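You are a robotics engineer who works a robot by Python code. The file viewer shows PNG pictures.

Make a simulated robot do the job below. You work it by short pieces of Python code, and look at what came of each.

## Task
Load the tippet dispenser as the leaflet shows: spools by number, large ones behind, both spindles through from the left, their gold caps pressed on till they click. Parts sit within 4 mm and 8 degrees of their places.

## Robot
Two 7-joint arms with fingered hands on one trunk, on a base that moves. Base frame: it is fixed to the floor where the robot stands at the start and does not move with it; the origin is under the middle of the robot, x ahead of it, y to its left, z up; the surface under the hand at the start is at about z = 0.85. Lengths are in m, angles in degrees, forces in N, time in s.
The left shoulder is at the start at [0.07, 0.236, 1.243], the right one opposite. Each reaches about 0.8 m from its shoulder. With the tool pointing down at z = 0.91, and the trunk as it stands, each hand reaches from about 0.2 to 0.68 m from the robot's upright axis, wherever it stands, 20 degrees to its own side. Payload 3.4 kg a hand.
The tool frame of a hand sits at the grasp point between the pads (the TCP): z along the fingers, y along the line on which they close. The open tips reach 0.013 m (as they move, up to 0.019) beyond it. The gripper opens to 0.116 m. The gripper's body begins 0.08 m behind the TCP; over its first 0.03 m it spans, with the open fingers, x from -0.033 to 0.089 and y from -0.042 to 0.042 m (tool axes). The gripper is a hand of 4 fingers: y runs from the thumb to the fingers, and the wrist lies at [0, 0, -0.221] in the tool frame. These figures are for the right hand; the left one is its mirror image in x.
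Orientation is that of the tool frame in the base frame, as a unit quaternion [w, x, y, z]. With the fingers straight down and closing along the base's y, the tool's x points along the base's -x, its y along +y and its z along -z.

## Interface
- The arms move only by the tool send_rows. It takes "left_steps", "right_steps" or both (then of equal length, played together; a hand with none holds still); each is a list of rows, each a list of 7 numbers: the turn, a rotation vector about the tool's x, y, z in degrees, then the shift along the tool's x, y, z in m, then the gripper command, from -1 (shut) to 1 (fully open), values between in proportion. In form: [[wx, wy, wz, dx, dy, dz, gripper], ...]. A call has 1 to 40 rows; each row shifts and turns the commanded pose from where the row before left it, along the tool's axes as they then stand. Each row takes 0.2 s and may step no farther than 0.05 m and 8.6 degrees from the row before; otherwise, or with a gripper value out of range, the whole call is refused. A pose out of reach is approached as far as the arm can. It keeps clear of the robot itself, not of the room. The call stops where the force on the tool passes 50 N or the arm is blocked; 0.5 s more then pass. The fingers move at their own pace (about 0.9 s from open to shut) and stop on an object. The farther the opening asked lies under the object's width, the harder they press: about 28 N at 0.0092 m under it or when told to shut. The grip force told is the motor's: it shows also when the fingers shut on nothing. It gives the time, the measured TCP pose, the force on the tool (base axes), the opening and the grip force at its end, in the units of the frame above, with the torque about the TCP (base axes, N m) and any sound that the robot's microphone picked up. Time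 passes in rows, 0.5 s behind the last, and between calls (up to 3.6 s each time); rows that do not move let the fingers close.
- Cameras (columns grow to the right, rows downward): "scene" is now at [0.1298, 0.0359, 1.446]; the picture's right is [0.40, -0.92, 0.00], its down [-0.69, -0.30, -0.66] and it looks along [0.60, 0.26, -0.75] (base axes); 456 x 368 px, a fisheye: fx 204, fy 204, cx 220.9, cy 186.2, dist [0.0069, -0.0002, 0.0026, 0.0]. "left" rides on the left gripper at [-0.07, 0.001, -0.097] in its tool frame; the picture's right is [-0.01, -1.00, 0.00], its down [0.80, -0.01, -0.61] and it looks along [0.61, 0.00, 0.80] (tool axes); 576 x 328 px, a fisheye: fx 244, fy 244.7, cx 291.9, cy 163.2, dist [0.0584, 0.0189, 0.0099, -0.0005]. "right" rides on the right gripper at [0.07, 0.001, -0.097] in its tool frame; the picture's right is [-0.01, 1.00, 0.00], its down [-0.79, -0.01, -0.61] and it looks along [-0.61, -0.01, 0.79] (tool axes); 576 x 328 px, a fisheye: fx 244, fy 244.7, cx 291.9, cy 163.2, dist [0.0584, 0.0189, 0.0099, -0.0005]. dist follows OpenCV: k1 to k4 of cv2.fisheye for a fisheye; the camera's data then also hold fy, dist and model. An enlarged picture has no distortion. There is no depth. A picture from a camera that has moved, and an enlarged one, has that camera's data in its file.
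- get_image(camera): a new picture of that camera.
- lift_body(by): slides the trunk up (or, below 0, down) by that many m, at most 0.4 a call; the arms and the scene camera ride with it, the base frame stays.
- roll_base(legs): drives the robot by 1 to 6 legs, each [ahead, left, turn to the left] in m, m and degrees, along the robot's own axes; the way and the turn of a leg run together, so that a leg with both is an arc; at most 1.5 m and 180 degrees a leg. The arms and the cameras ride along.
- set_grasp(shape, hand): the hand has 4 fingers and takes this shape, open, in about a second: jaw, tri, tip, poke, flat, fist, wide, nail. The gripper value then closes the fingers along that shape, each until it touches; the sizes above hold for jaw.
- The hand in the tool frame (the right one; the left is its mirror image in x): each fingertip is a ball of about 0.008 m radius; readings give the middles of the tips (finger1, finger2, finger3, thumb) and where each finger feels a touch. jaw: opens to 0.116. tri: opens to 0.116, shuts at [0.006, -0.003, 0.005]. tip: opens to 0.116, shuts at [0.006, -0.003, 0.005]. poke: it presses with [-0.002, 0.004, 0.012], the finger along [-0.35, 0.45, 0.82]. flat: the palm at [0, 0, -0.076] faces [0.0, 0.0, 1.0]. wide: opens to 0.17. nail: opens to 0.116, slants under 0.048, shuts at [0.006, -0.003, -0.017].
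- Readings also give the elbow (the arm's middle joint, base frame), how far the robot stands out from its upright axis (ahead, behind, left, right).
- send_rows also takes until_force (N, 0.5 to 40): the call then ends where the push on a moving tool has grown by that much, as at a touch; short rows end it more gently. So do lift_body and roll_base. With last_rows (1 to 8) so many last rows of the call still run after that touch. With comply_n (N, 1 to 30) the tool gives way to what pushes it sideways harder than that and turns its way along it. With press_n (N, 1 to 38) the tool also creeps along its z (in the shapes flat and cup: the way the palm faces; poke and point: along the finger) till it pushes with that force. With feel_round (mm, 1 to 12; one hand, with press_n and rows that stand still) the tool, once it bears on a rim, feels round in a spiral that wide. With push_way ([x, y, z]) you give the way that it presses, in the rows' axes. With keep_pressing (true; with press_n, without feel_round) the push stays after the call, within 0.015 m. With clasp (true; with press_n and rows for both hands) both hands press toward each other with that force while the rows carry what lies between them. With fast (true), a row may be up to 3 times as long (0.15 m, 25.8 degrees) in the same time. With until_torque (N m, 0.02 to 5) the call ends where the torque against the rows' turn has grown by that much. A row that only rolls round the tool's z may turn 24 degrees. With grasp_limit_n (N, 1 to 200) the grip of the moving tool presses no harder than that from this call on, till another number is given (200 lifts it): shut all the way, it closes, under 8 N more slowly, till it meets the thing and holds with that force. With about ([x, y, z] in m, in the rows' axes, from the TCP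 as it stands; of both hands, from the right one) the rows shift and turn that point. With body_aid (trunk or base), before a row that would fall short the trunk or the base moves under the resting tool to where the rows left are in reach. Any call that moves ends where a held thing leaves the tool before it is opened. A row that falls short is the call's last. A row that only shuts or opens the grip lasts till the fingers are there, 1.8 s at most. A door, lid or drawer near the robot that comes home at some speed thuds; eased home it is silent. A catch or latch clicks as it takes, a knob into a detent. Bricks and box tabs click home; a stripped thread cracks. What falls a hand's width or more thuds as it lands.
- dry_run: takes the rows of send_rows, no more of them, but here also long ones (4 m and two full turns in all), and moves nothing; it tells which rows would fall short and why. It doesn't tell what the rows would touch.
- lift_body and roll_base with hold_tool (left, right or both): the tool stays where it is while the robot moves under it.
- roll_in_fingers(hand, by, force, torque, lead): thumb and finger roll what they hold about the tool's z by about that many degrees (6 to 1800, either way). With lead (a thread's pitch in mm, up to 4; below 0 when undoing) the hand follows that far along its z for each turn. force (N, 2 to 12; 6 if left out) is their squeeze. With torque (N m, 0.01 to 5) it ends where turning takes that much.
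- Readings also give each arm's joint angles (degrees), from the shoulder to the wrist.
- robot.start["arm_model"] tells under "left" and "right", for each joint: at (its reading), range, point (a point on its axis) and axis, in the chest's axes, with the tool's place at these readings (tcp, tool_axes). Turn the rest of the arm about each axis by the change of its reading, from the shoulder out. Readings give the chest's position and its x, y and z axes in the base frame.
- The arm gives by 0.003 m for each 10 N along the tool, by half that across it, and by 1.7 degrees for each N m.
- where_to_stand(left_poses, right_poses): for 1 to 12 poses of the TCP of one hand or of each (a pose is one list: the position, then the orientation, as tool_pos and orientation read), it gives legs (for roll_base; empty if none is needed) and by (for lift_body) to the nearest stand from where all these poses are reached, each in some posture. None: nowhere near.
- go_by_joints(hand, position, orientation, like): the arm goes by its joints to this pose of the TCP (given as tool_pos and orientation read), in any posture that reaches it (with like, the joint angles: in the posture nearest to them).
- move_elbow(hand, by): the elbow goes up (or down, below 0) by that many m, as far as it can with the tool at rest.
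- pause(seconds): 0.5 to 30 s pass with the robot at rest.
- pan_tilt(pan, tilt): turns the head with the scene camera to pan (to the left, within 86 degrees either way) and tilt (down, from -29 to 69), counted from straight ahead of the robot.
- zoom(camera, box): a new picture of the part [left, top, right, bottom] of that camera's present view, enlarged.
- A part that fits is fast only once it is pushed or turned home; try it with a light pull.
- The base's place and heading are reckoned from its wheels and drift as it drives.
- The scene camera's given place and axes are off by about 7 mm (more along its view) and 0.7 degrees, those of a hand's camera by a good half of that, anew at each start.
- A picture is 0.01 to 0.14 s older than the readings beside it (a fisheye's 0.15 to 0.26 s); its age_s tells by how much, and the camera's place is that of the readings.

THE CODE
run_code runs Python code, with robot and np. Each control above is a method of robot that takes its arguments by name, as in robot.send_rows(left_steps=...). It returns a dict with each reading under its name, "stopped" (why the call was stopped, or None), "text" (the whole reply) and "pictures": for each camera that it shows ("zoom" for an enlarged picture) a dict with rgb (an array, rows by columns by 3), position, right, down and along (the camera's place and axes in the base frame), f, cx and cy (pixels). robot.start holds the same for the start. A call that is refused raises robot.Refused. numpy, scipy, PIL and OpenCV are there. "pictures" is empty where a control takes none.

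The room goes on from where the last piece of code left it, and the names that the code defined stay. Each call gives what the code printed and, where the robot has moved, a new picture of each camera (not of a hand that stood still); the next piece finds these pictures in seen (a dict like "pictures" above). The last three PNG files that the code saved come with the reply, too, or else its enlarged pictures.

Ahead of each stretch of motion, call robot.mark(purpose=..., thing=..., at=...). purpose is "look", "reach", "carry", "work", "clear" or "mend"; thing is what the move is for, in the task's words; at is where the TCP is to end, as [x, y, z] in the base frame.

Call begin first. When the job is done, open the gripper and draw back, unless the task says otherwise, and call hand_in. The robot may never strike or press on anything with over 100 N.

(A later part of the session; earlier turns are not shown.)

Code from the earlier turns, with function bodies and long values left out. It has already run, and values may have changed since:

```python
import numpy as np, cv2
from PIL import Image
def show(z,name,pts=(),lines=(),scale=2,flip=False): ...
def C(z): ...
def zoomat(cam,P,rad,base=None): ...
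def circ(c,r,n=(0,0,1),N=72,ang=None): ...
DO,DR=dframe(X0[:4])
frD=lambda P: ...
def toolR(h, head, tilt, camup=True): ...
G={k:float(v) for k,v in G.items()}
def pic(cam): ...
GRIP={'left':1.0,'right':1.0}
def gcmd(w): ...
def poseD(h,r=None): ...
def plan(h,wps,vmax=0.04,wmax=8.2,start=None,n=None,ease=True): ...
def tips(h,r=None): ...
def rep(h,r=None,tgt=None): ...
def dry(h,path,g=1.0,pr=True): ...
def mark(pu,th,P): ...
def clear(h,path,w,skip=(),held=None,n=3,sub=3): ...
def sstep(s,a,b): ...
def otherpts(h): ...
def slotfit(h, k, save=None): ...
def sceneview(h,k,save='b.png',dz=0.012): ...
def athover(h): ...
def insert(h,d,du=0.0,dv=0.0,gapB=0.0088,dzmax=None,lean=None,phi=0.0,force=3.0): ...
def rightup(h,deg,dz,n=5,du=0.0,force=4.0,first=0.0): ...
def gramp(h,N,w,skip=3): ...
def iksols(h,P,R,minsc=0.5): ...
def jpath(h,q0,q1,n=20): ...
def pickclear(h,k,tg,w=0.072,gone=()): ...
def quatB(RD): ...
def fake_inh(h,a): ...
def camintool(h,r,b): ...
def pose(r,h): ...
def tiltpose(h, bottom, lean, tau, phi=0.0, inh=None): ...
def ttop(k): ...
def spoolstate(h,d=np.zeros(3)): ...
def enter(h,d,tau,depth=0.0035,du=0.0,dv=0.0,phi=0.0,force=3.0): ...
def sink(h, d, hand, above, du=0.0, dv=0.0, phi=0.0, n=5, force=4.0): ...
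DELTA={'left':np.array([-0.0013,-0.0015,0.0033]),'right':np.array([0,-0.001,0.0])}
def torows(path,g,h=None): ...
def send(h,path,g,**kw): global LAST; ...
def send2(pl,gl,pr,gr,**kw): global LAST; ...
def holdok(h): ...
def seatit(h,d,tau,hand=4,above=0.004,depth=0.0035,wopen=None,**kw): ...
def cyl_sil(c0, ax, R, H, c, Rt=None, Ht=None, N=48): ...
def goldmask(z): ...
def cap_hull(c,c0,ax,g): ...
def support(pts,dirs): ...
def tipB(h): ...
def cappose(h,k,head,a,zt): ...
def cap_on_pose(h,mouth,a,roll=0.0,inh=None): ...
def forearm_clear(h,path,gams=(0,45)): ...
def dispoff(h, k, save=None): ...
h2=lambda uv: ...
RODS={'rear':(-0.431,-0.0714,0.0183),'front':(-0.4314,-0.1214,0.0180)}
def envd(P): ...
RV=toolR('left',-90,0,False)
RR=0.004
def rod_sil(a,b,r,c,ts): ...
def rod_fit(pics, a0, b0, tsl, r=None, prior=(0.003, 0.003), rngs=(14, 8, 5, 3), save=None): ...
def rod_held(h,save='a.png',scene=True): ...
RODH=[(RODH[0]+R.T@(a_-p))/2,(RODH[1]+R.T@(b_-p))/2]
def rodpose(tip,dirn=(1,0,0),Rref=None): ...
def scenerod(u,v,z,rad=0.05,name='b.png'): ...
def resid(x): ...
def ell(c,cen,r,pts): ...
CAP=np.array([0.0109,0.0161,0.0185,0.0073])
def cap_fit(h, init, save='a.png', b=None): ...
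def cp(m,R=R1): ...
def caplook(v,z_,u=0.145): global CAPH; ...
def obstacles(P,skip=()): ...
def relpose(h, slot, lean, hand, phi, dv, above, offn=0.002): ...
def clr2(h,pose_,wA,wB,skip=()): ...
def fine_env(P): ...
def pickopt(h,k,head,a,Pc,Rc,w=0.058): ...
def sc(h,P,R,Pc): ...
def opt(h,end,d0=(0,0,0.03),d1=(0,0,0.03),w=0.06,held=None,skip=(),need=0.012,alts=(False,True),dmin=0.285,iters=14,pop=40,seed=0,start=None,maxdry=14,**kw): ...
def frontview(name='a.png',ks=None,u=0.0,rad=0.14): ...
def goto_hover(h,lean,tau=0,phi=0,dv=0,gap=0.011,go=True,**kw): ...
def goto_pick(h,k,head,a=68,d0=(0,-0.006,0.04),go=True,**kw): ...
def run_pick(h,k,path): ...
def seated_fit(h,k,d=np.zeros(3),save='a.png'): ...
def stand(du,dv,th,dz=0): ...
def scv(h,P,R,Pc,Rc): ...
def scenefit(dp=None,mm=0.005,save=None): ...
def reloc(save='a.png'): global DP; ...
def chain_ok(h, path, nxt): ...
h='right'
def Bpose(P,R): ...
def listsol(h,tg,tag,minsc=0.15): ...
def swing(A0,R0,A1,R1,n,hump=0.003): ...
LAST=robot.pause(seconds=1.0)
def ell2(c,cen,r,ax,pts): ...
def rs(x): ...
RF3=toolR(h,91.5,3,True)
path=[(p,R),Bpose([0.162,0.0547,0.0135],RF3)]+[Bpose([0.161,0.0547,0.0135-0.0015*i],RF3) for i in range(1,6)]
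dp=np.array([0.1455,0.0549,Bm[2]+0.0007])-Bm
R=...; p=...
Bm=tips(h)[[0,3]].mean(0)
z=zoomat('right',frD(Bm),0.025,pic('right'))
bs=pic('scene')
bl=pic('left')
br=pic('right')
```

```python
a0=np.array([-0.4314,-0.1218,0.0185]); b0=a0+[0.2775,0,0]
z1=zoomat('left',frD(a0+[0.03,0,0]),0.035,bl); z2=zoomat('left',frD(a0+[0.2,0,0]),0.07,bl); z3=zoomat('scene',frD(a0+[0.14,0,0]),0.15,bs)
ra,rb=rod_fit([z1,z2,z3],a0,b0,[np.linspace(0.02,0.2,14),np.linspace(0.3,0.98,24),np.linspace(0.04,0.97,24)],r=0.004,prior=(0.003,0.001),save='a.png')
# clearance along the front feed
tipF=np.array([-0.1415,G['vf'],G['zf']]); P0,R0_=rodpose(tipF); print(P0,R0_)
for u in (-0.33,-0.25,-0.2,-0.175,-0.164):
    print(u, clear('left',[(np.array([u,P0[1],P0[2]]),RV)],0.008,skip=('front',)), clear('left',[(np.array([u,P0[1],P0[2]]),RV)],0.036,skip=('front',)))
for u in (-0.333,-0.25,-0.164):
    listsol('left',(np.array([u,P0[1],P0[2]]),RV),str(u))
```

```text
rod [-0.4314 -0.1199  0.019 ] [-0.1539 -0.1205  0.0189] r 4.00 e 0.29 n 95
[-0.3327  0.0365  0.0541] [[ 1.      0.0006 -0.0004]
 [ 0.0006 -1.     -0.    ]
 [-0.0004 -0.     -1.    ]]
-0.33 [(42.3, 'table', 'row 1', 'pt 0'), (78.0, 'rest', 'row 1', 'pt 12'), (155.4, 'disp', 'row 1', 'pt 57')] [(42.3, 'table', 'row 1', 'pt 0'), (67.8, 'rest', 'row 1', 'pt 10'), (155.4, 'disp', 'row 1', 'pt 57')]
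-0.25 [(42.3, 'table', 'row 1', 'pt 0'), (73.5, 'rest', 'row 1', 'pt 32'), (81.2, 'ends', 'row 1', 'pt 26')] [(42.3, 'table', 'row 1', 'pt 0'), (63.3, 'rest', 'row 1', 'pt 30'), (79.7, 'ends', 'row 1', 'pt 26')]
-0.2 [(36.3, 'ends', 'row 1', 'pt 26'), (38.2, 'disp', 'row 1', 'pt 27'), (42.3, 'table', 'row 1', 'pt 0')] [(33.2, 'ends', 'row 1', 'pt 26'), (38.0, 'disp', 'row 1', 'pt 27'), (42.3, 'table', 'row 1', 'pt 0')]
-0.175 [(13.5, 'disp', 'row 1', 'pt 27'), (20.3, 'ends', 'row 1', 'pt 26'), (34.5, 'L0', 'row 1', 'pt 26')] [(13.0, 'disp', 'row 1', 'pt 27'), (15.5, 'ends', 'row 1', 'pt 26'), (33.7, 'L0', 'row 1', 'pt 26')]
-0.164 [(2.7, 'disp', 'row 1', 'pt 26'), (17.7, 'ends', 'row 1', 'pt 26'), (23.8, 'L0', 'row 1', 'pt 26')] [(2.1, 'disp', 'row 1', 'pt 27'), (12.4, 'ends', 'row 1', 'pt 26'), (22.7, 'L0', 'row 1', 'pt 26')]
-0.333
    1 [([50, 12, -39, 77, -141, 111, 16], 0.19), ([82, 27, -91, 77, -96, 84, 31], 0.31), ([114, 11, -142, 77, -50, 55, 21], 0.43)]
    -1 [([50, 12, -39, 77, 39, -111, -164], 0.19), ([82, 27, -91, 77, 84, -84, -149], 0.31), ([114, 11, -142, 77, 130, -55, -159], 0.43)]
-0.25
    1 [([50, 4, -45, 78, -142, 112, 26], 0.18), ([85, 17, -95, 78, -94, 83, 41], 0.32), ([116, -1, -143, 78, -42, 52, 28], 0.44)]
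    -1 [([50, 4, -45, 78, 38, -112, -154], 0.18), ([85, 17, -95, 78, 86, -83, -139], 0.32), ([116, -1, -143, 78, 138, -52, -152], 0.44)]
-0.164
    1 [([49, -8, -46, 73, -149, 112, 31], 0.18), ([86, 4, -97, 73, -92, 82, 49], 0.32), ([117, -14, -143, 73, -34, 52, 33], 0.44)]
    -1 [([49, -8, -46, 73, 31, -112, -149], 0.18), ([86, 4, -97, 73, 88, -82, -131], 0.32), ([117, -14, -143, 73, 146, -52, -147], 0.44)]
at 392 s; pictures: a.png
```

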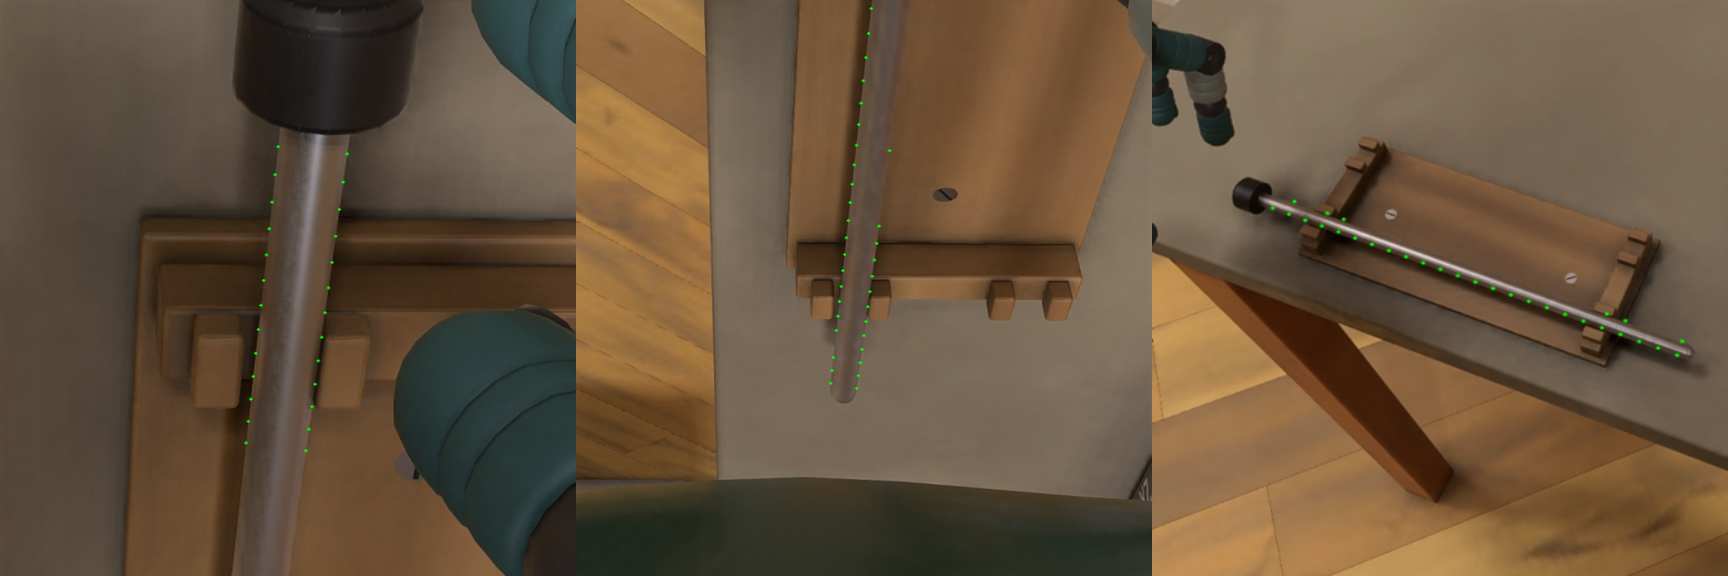

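```python
h='left'
Pg=np.array([-0.345,-0.1195,0.0232])
mark('reach','front spindle',Pg)
LAST=robot.set_grasp(shape='jaw',hand='left'); GRIP['left']=1.0; rep('left')
path=plan('left',[(np.array([-0.385,-0.127,0.075]),RV),(Pg+[0,0,0.022],RV)],vmax=0.03)
print(len(path),clear('left',path,0.06))
path=path+[path[-1]]
g=np.r_[np.linspace(0.6,gcmd(0.028),len(path)-3),gcmd(0.028),gcmd(0.028)]
if dry('left',path): send('left',path,g,grasp_limit_n=200)
print(np.array(LAST['left_fingertips']))
bl=pic('left'); bs=pic('scene')
z1=zoomat('left',frD(a0+[0.075,0,0]),0.035,bl); z2=zoomat('left',frD(a0+[0.2,0,0]),0.05,bl)
ra,rb=rod_fit([z1,z2],ra,rb,[np.linspace(0.18,0.42,14),np.linspace(0.55,0.98,24)],r=0.004,prior=(0.003,0.001),save='a.png')
print(tips('left'))
```

```text
left P[-0.4558 -0.1484  0.0845] open 0.1156 grip 0.1 F[-0.7  0.4  0.1]
   q [89.0, 74.1, -95.7, 120.3, 86.5, -84.1, -153.8] elbow [-0.562 -0.433  0.339] stopped None t 392.7 [('right_touch', [[0.0181, 0.0096, 0.0043], None, None, [0.0176, -0.0123, 0.0033]])]
7 [(17.1, 'rest', 'row 6', 'pt 0'), (30.9, 'rod_front', 'row 6', 'pt 10'), (33.4, 'table', 'row 6', 'pt 0')]
dry left 7 rows: every row is in reach
left P[-0.3452 -0.1191  0.0462] open 0.0256 grip 0.1 F[-0.4  0.7  0.6] err mm [-0.2  0.4  1. ] deg [-0.05 -0.11  0.13]
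   q [84.4, 55.0, -98.2, 121.4, 80.5, -80.5, -132.9] elbow [-0.543 -0.346  0.325] stopped None t 394.8 [('right_touch', [[0.0178, 0.0104, 0.0037], None, None, [0.0179, -0.0123, 0.0031]])]
[[-0.0194  0.0196  0.0043]
 [ 0.0193  0.019   0.0041]
 [ 0.0185 -0.0188  0.0039]
 [-0.0193 -0.019   0.0039]]
rod [-0.4314 -0.1197  0.0167] [-0.1539 -0.12    0.0182] r 4.00 e 0.17 n 76
[[-0.3646 -0.1387  0.0419]
 [-0.3259 -0.138   0.0422]
 [-0.3268 -0.1002  0.0423]
 [-0.3646 -0.1001  0.0422]]
at 395 s; pictures: scene, left, a.png
```

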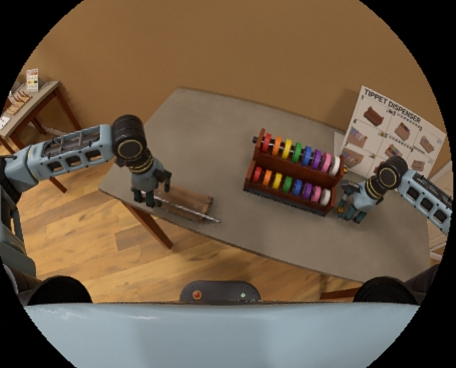

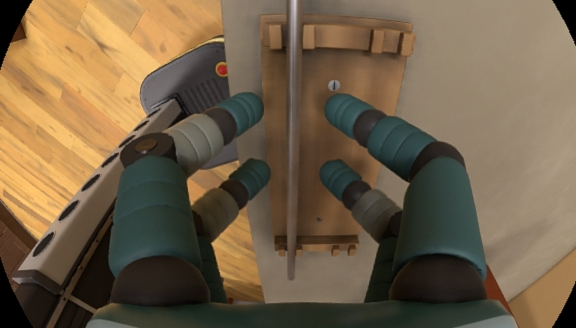

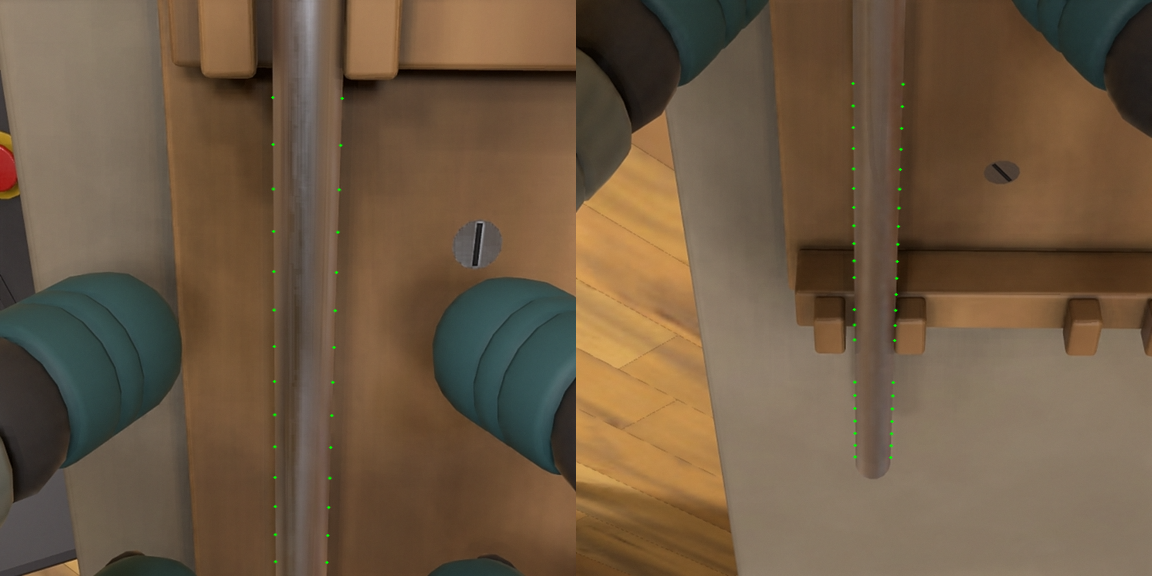

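```python
Pg=np.array([-0.345,-0.1188,0.0219])
mark('reach','front spindle',Pg)
path=plan('left',[(Pg,RV)],vmax=0.012); path+= [path[-1]]
send('left',path,GRIP['left'])
print(tips('left'))
bl=pic('left')
z1=zoomat('left',frD(a0+[0.075,0,0]),0.03,bl); z2=zoomat('left',frD(a0+[0.2,0,0]),0.04,bl)
ra,rb=rod_fit([z1,z2],ra,rb,[np.linspace(0.18,0.42,14),np.linspace(0.55,0.98,24)],r=0.004,prior=(0.003,0.002),save='a.png')
p,R=poseD('left'); print((ra-p)@R,(rb-p)@R)
```

```text
left P[-0.3461 -0.1196  0.021 ] open 0.0276 grip 0.0 F[-0.3 -1.2  0.3] err mm [-1.1 -0.8 -0.9] deg [ 0.   -0.17  0.08]
   q [81.5, 54.0, -99.8, 119.6, 77.2, -77.9, -132.9] elbow [-0.541 -0.344  0.312] stopped None t 396.1 [('right_touch', [[0.0184, 0.0101, 0.0042], None, None, [0.0181, -0.012, 0.0028]])]
[[-0.3651 -0.1416  0.0156]
 [-0.3269 -0.1415  0.0158]
 [-0.3274 -0.0972  0.0169]
 [-0.3647 -0.0976  0.0161]]
rod [-0.4314 -0.1206  0.0168] [-0.1539 -0.1211  0.0179] r 4.00 e 0.19 n 80
[-0.0853  0.0008  0.004 ] [0.1922 0.0017 0.0037]
at 396 s; pictures: scene, left, a.png
```

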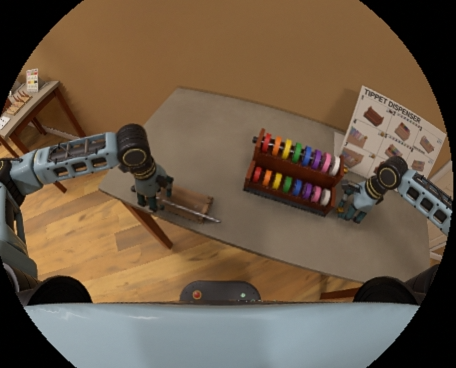

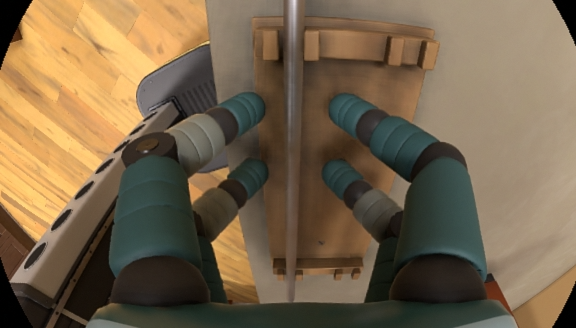

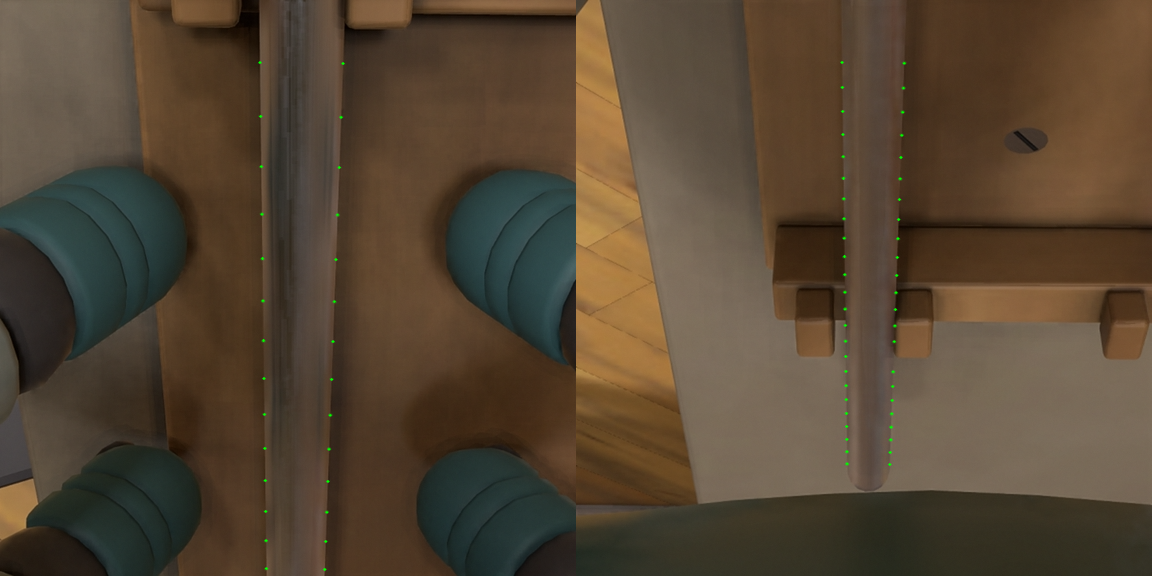

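```python
p,R=poseD('left')
send('left',[(p,R),(p,R)],-1.0)
print(np.array(LAST['left_fingertips']))
RODH=[np.array([-0.0853,0.0012,0.004]),np.array([0.1922,0.0014,0.004])]
ra,rb=rod_held('left'); p,R=poseD('left'); print((ra-p)@R,(rb-p)@R)
```

```text
left P[-0.346  -0.1196  0.021 ] open 0.0019 grip 28.3 F[ 0.1 -0.5 -1.2] err mm [0.1 0.  0. ] deg [ 0.03 -0.   -0.01]
   q [81.5, 54.0, -99.8, 119.6, 77.2, -77.8, -132.8] elbow [-0.539 -0.345  0.312] stopped stopped in row 1 (left hand): the held thing left the tool; the commanded pose is now the measured one t 398.1 [('right_touch', [[0.0187, 0.0102, 0.0035], None, None, [0.018, -0.0116, 0.0032]])]
[[-0.0194  0.0048  0.0037]
 [ 0.0191  0.0039  0.0026]
 [ 0.0188 -0.0021  0.002 ]
 [-0.0192 -0.0039  0.0025]]
rod [-0.4313 -0.1188  0.0167] [-0.1538 -0.1218  0.0178] r 4.00 e 0.59 n 19
[-0.0853 -0.001   0.004 ] [0.1922 0.0024 0.0037]
at 398 s; pictures: scene, left, a.png
```

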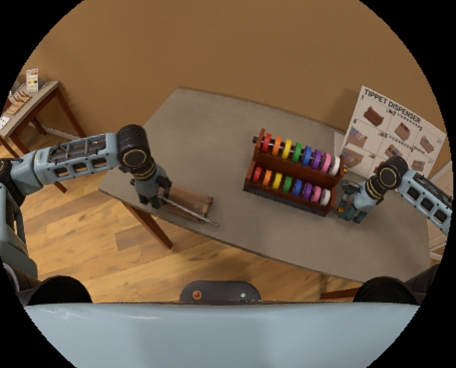

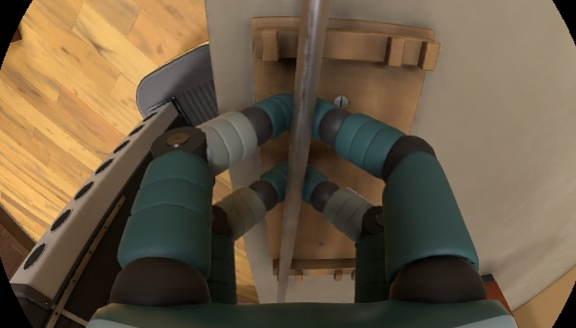

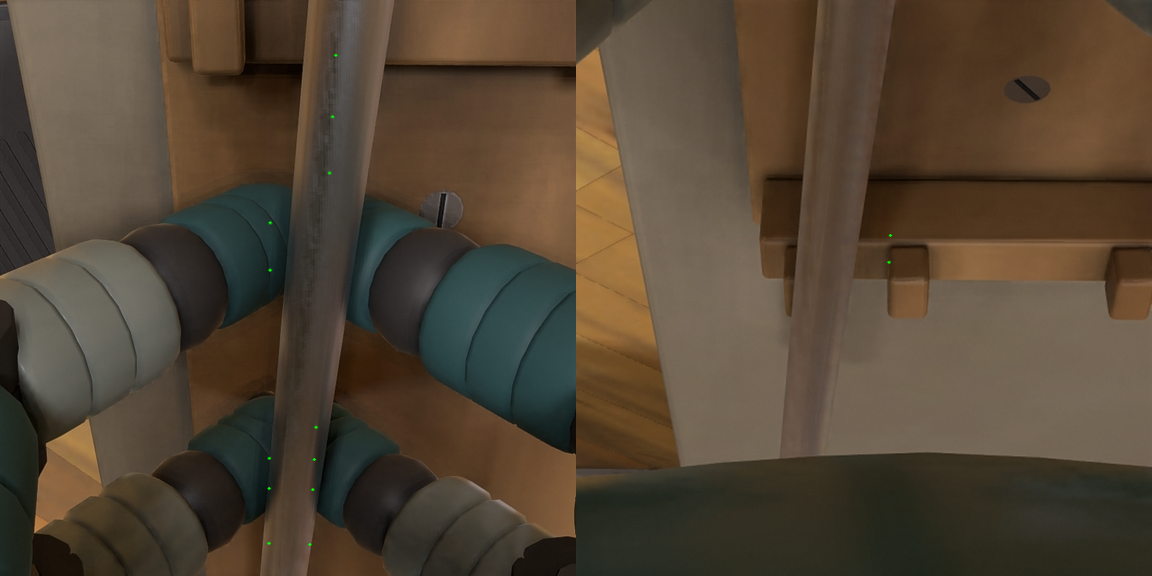

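```python
bl=pic('left'); bs=pic('scene')
Image.fromarray(bl['rgb']).resize((1152,656),Image.BICUBIC).save('b.png')
z3=zoomat('scene',frD(a0+[0.14,0,0]),0.17,bs); z3['rgb']=np.clip((z3['rgb']/255.)**0.8*255,0,255).astype(np.uint8)
show(C(z3),'c.png',[frD(a0),frD(b0)])
z1=zoomat('left',frD(a0+[0.07,0,0.01]),0.03,bl); z2=zoomat('left',frD(a0+[0.2,-0.005,0.005]),0.05,bl)
best=None
for dz in (0.008,0.014,0.02):
    ai=a0+[0,0.008,dz+0.003]; bi=b0+[0,-0.012,dz*0.6]
    rod_fit([z1,z2,z3],ai,bi,[np.linspace(0.18,0.42,14),np.linspace(0.5,0.9,24),np.linspace(0.5,0.97,20)],r=0.004,prior=(0.01,0.01),rngs=(30,20,14,8,5,3),save='a.png')
```

```text
rod [-0.4314 -0.1128  0.0398] [-0.1539 -0.1317  0.0222] r 4.00 e 0.24 n 105
rod [-0.4314 -0.1128  0.0397] [-0.1539 -0.1317  0.0223] r 4.00 e 0.23 n 104
rod [-0.4314 -0.1128  0.0398] [-0.1539 -0.1317  0.0221] r 4.00 e 0.24 n 104
at 398 s; pictures: b.png, c.png, a.png
```

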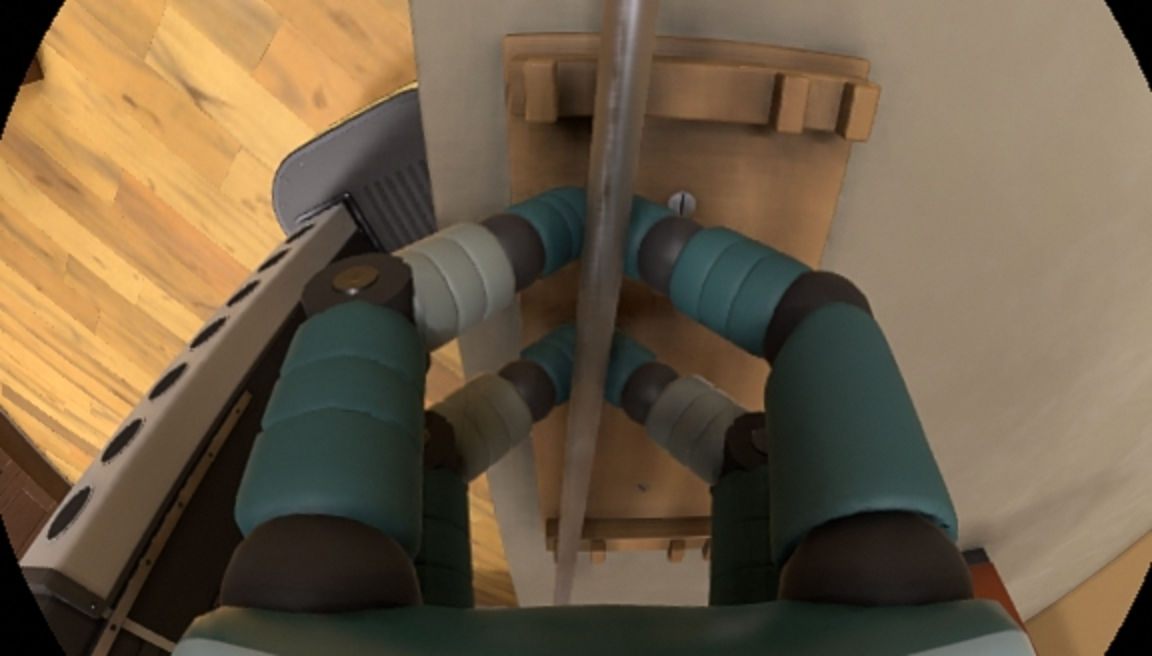

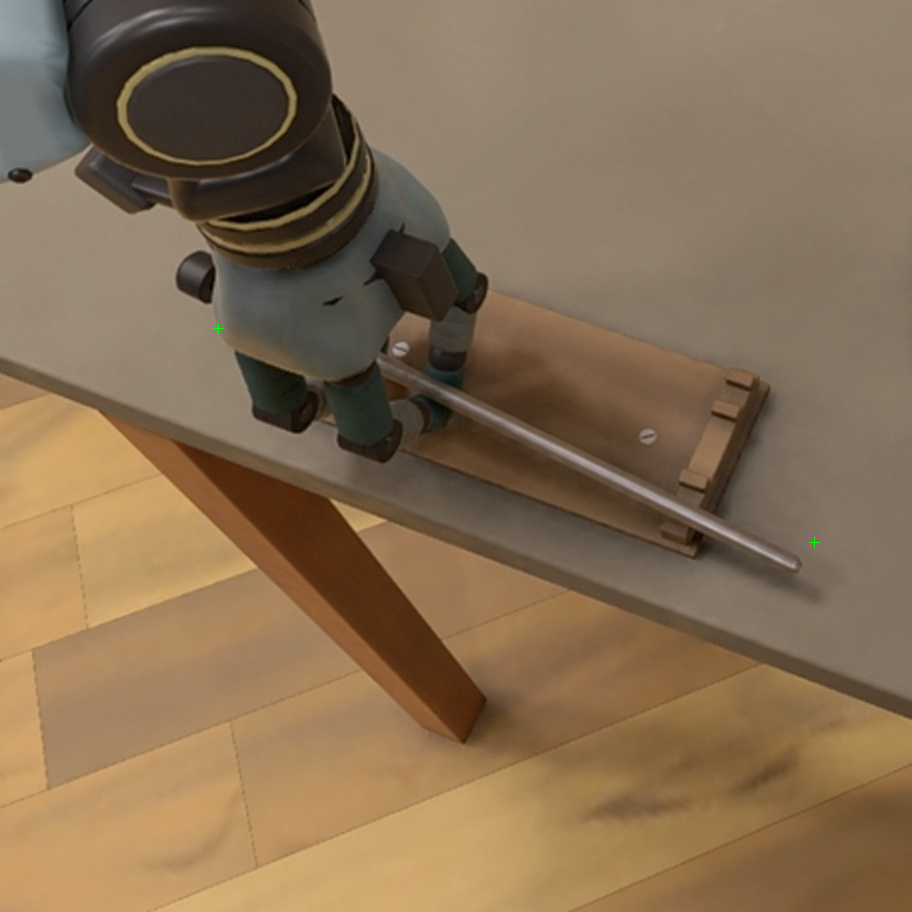

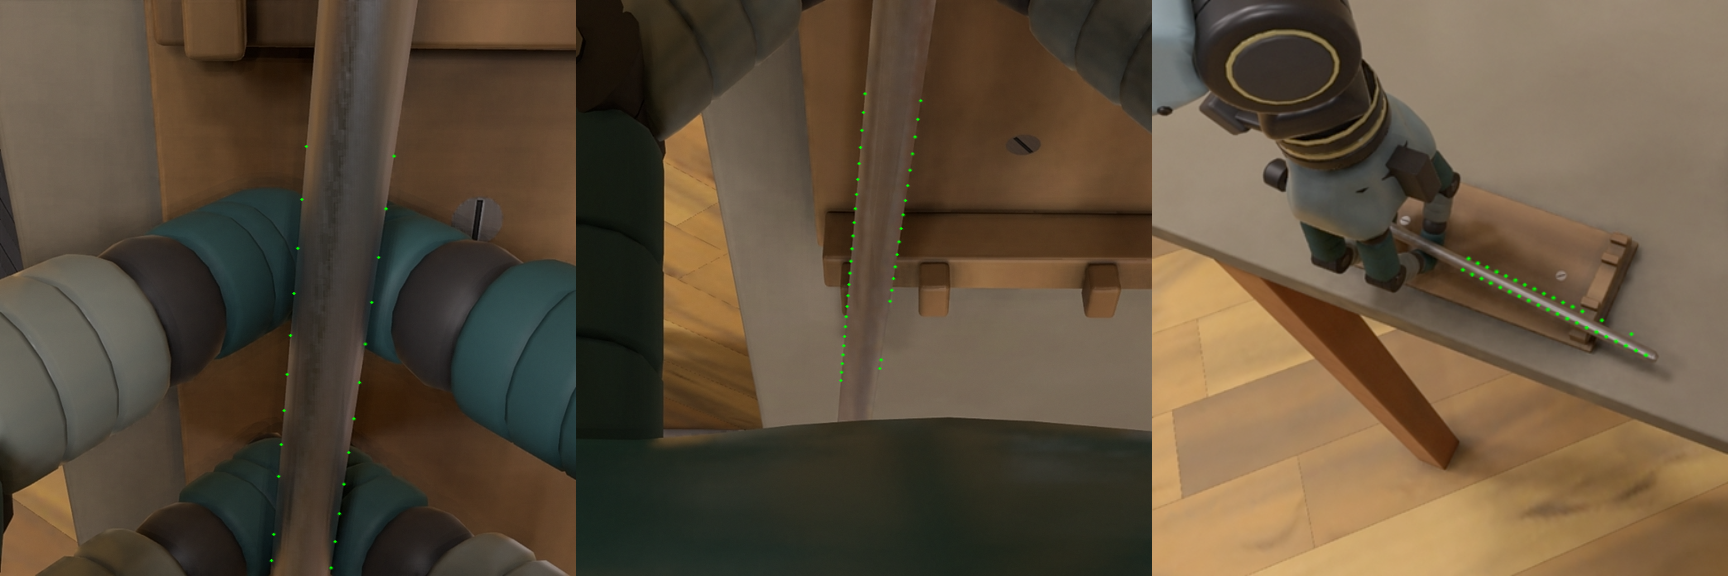

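```python
p,R=poseD('left')
mark('mend','front spindle',p)
g=[gcmd(0.0035)]*2+[gcmd(0.007)]*2+[gcmd(0.0105)]*4
send('left',[(p,R)]*(len(g)+1),np.array(g))
print(np.array(LAST['left_fingertips']))
def rodnow(ai,bi,save='a.png',rngs=(30,20,14,8,5,3),prior=(0.01,0.01)):
    bl=pic('left'); bs=pic('scene'); ai=np.array(ai); bi=np.array(bi); f=lambda t: ai+(bi-ai)*t
    z1=zoomat('left',frD(f(0.25)),0.03,bl); z2=zoomat('left',frD(f(0.72)),0.05,bl); z3=zoomat('scene',frD(f(0.5)),0.17,bs)
    return rod_fit([z1,z2,z3],ai,bi,[np.linspace(0.16,0.42,18),np.linspace(0.5,0.9,24),np.linspace(0.5,0.97,20)],r=0.004,prior=prior,rngs=rngs,save=save)
ra,rb=rodnow([-0.4314,-0.119,0.019],[-0.1539,-0.123,0.02])
```

```text
left P[-0.346  -0.1196  0.0211] open 0.0104 grip 0.0 F[-0.2 -0.4  0. ] err mm [0.  0.  0.1] deg [-0.   -0.01  0.01]
   q [81.5, 54.0, -99.8, 119.6, 77.2, -77.8, -132.9] elbow [-0.544 -0.346  0.314] stopped None t 400.2 [('right_touch', [[0.0187, 0.0101, 0.0038], None, None, [0.0182, -0.0118, 0.0027]])]
[[-0.0188  0.0134  0.0043]
 [ 0.019   0.0127  0.0053]
 [ 0.0189 -0.0135  0.0048]
 [-0.0189 -0.0133  0.0046]]
rod [-0.4314 -0.1207  0.0186] [-0.1539 -0.1213  0.0184] r 4.00 e 0.22 n 115
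at 400 s; pictures: scene, left, a.png
```

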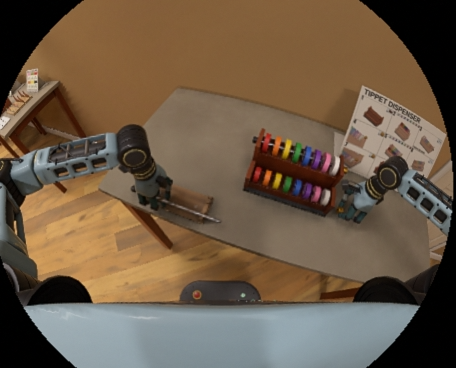

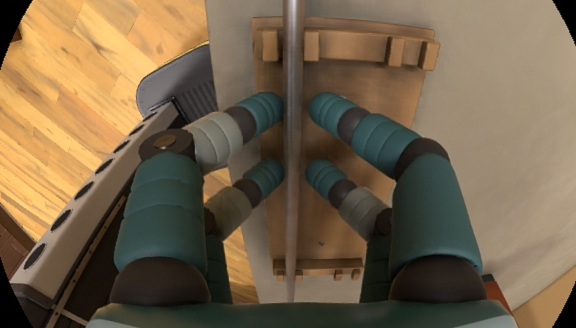

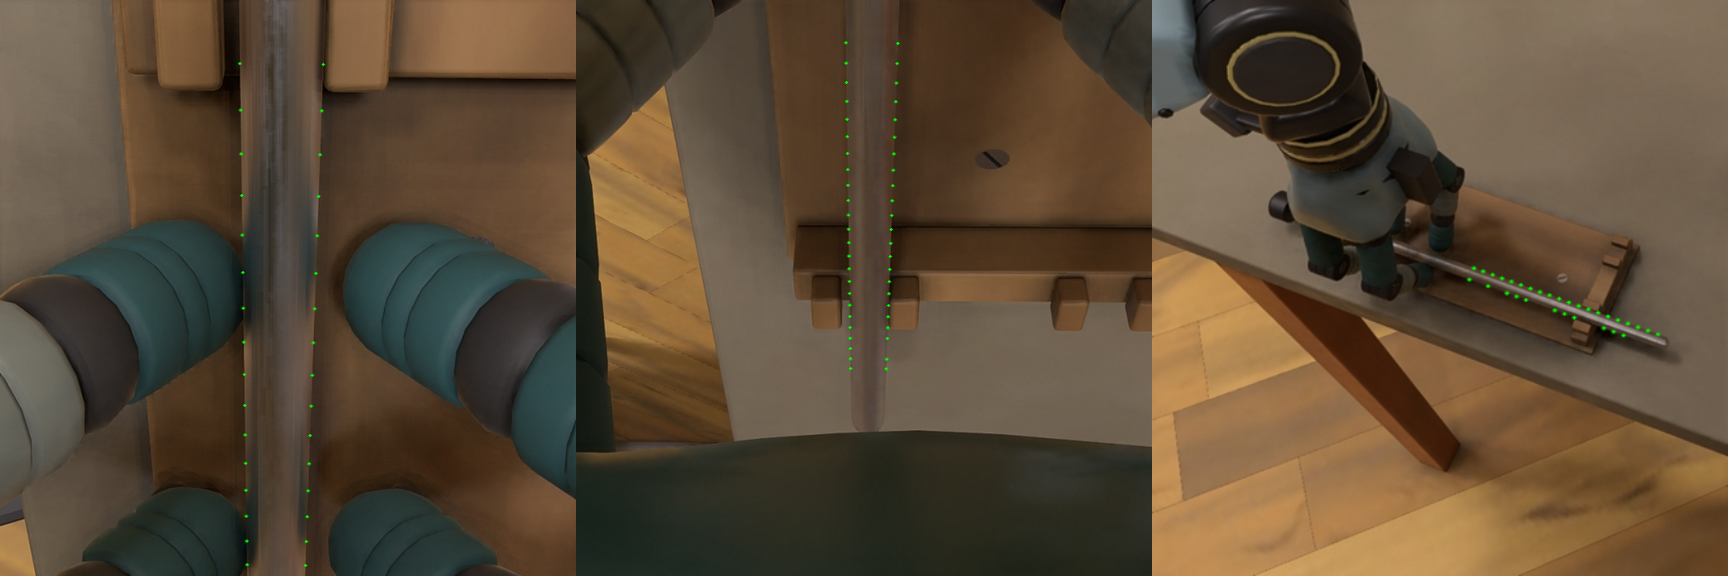

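```python
p,R=poseD('left')
Pg=p+[0,-0.0011,0.0014]
mark('mend','front spindle',Pg)
send('left',[(p,R),(Pg,R),(Pg,R)],GRIP['left'])
print(tips('left'))
bl=pic('left')
z1=zoomat('left',frD(a0+[0.085,0,0]),0.03,bl); z2=zoomat('left',frD(a0+[0.2,0,0]),0.04,bl)
ra,rb=rod_fit([z1,z2],ra,rb,[np.linspace(0.18,0.42,20),np.linspace(0.55,0.95,24)],r=0.004,prior=(0.003,0.002),save='a.png')
p,R=poseD('left'); print((ra-p)@R,(rb-p)@R)
```

```text
left P[-0.3459 -0.1196  0.0221] open 0.0104 grip 0.0 F[ 0.2 -0.5 -0.3] err mm [ 0.   1.1 -0.4] deg [ 0.05  0.11 -0.06]
   q [81.6, 54.2, -99.7, 120.0, 77.3, -78.0, -132.8] elbow [-0.542 -0.346  0.314] stopped None t 400.8 [('right_touch', [[0.0177, 0.0109, 0.004], None, None, [0.0181, -0.012, 0.0031]])]
[[-0.3647 -0.133   0.0177]
 [-0.3269 -0.1323  0.0168]
 [-0.327  -0.1061  0.0173]
 [-0.3648 -0.1063  0.0175]]
rod [-0.4314 -0.1205  0.0189] [-0.1539 -0.1212  0.0193] r 4.00 e 0.19 n 88
[-0.0855  0.0008  0.0031] [0.192  0.0016 0.003 ]
at 401 s; pictures: scene, a.png
```

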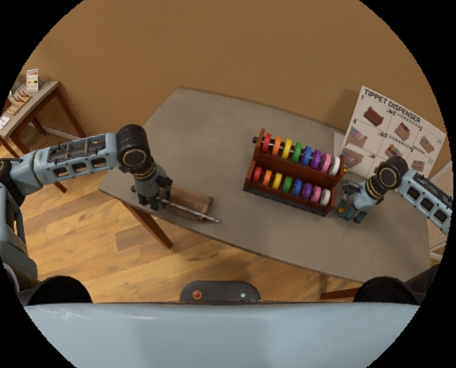

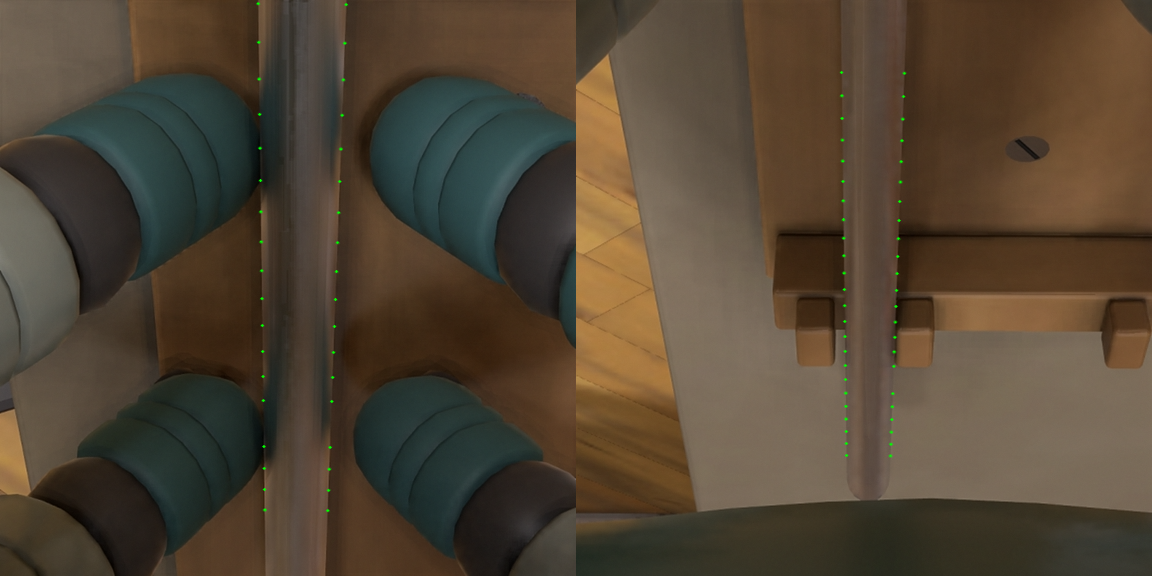

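```python
p,R=poseD('left')
send('left',[(p,R)]*4,-1.0,grasp_limit_n=7)
print(np.array(LAST['left_fingertips']))
def touchstat(h,n=6):
    T=[];F=[]
    for i in range(n):
        r=robot.get_image(camera=h)
        t=r.get(h+'_touch')
        if t: T.append([x if x else [np.nan]*3 for x in t]); F.append(r[h+'_fingertips'])
    if T: print('touch',np.nanmean(T,0).round(4),'\ntips',np.mean(F,0).round(4),'\nsd',np.nanstd(T,0).mean())
    else: print('no touch in',list(r.keys()))
touchstat('left')
bl=pic('left')
z1=zoomat('left',frD(a0+[0.085,0,0]),0.03,bl); z2=zoomat('left',frD(a0+[0.2,0,0]),0.04,bl)
ra,rb=rod_fit([z1,z2],ra,rb,[np.linspace(0.18,0.42,20),np.linspace(0.55,0.95,24)],r=0.004,prior=(0.003,0.002),save='a.png')
p,R=poseD('left'); print((ra-p)@R,(rb-p)@R)
```

```text
left P[-0.3461 -0.1199  0.0218] open 0.0044 grip 7.1 F[ 0.3 -0.8  0.5] err mm [-0.2 -0.3 -0.2] deg [-0.05  0.01  0.01]
   q [81.6, 54.2, -99.7, 120.0, 77.3, -78.0, -132.8] elbow [-0.542 -0.346  0.314] stopped None t 401.9 [('left_touch', [[-0.0185, 0.0042, 0.0041], [0.019, 0.0045, 0.004], [0.0189, -0.0038, 0.0052], [-0.0188, -0.0043, 0.0043]]), ('right_touch', [[0.0183, 0.0099, 0.0042], None, None, [0.0187, -0.0116, 0.0031]])]
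[[-0.0197  0.0104  0.0048]
 [ 0.0189  0.0091  0.004 ]
 [ 0.0198 -0.0089  0.0051]
 [-0.0189 -0.0092  0.0035]]
no touch in ['stopped', 'text', 'taken', 'pictures']
rod [-0.4314 -0.1195  0.0178] [-0.1539 -0.1202  0.0173] r 4.00 e 0.19 n 72
[-0.0853 -0.0004  0.0039] [0.1922 0.0004 0.0047]
at 402 s; pictures: scene, left, a.png
```

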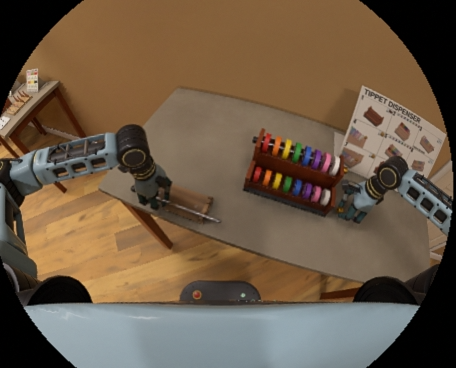

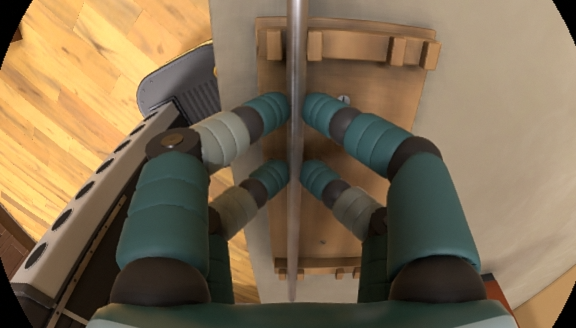

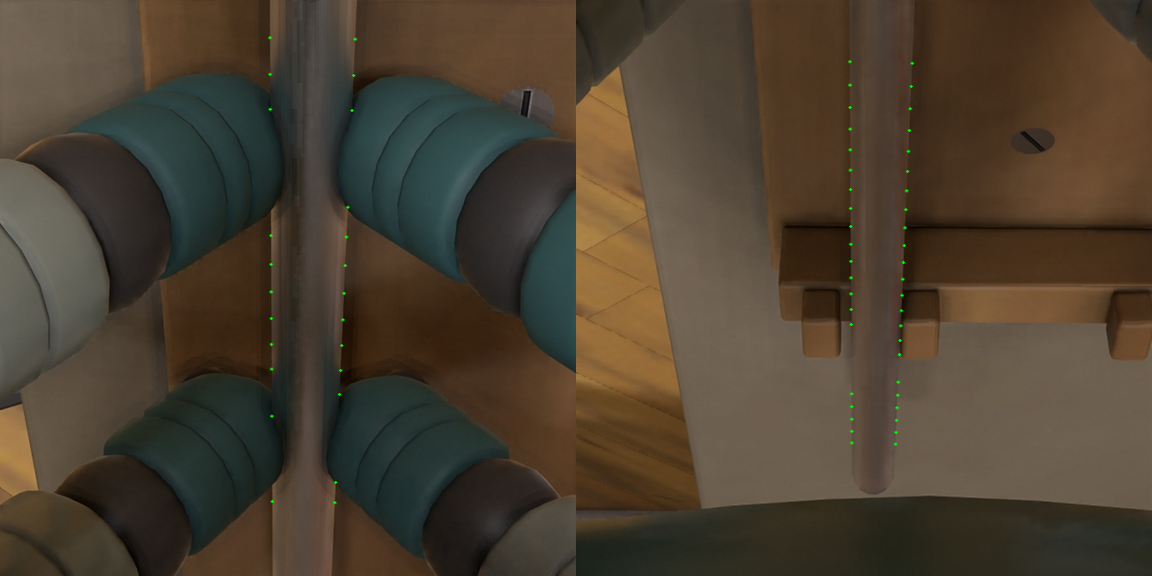

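```python
p,R=poseD('left')
mark('carry','front spindle',p+[0,0,0.03])
send('left',[(p,R)]*3,-1.0,grasp_limit_n=14)
print(np.array(LAST['left_fingertips']))
T=LAST.get('left_touch')
if LAST['stopped'] is None and T and all(T) and abs(np.mean(np.array(T)[:,2])-0.0043)<0.001:
    path=plan('left',[(p+[0.002,0.0,0.016],R),(p+[0.004,0.006,0.033],R)],vmax=0.014)
    send('left',path,-1.0); print(np.array(LAST['left_fingertips']))
    RODH=[np.array([-0.0853,0.0,0.004]),np.array([0.1922,0.0003,0.0047])]
    ra,rb=rod_held('left'); p,R=poseD('left'); print((ra-p)@R,(rb-p)@R)
```

```text
left P[-0.3461 -0.1198  0.0219] open 0.0046 grip 13.9 F[-0.7 -0.4  0.5] err mm [0.  0.1 0.1] deg [ 0.01  0.   -0.02]
   q [81.6, 54.2, -99.7, 120.0, 77.3, -78.0, -132.8] elbow [-0.542 -0.346  0.314] stopped None t 402.4 [('left_touch', [[-0.0195, 0.004, 0.0033], [0.0188, 0.0038, 0.0042], [0.019, -0.0037, 0.0041], [-0.0191, -0.0035, 0.0034]]), ('right_touch', [[0.0188, 0.0102, 0.0032], None, None, [0.018, -0.012, 0.0028]])]
[[-0.0193  0.01    0.0049]
 [ 0.0189  0.0091  0.004 ]
 [ 0.0198 -0.0089  0.0051]
 [-0.0189 -0.0092  0.0035]]
left P[-0.3425 -0.1124  0.0552] open 0.0047 grip 13.9 F[-1.3  0.5 -1.1] err mm [-0.4  1.5  0.3] deg [-0.07 -0.02  0.06]
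   q [84.5, 53.8, -96.6, 120.7, 81.5, -81.9, -132.6] elbow [-0.541 -0.343  0.324] stopped None t 403.7 [('left_touch', [[-0.0188, 0.0033, 0.0039], [0.019, 0.0032, 0.0045], [0.019, -0.003, 0.0037], [-0.0192, -0.0028, 0.0046]]), ('right_touch', [[0.0188, 0.0102, 0.0036], None, None, [0.0178, -0.0113, 0.003]])]
[[-0.0193  0.0086  0.0032]
 [ 0.0189  0.0091  0.004 ]
 [ 0.0198 -0.0089  0.0051]
 [-0.0189 -0.0092  0.0035]]
rod [-0.4278 -0.1122  0.0519] [-0.1503 -0.1129  0.0498] r 4.00 e 0.16 n 54
[-0.0853 -0.0003  0.0031] [0.1922 0.0008 0.0057]
at 404 s; pictures: scene, left, a.png
```

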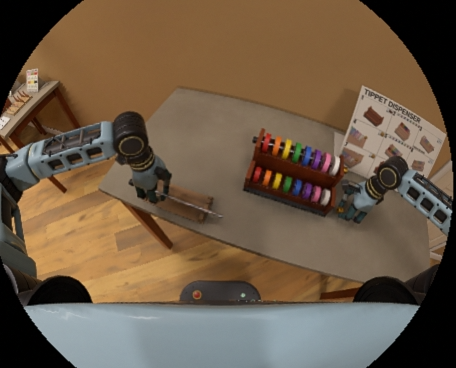

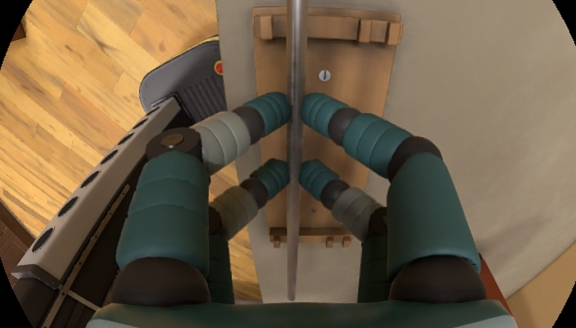

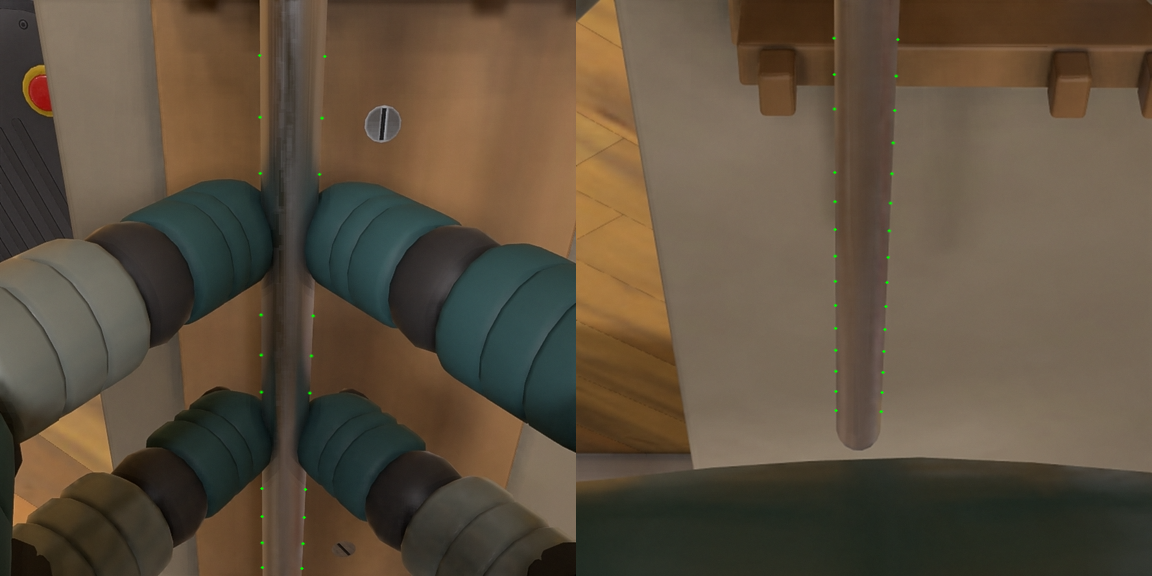

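```python
RODH=[(ra-p)@R,(rb-p)@R]; RODS.pop('front',None)
P1,R1=rodpose([-0.1425,G['vf'],G['zf']])
mark('carry','front spindle',P1)
path=plan('left',[((p+P1)/2+[-0.003,0,0.004],R1),(P1,R1)],vmax=0.03); path+=[path[-1]]
print(clear('left',path,0.006))
if dry('left',path): send('left',path,-1.0)
ra,rb=rod_held('left'); p,R=poseD('left'); print((ra-p)@R,(rb-p)@R)
bl=pic('left'); z=zoomat('left',frD([-0.135,G['vf'],G['zf']]),0.05,bl)
show(C(z),'b.png',list(circ(frD([-G['L'],G['vf'],G['zf']]),G['Rhole'],DR@[1,0,0],12)[0]))
scenerod(-0.14,G['vf'],G['zf'],0.05,'c.png')
```

```text
[(26.8, 'rest', 'row 1', 'pt 0'), (41.7, 'table', 'row 7', 'pt 0'), (161.1, 'disp', 'row 7', 'pt 57')]
dry left 8 rows: every row is in reach
left P[-0.3343  0.033   0.0541] open 0.0047 grip 13.7 F[ 0.3 -0.4 -0.2] err mm [ 0.4 -2.2  0.5] deg [-0.32 -0.06 -0.29]
   q [83.9, 27.7, -93.4, 79.8, 86.4, -82.6, -147.9] elbow [-0.471 -0.242  0.317] stopped None t 405.5 [('left_touch', [[-0.0192, 0.0039, 0.0039], [0.0184, 0.0038, 0.0044], [0.0182, -0.0035, 0.0044], [-0.0191, -0.0029, 0.0032]]), ('right_touch', [[0.0171, 0.0093, 0.0037], None, None, [0.0182, -0.0117, 0.0029]])]
rod [-0.4196  0.0333  0.0497] [-0.1421  0.0325  0.0501] r 4.00 e 0.16 n 49
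[-0.0853 -0.0002  0.0036] [0.1922 0.0003 0.0059]
at 405 s; pictures: scene, left, a.png, b.png, c.png
```

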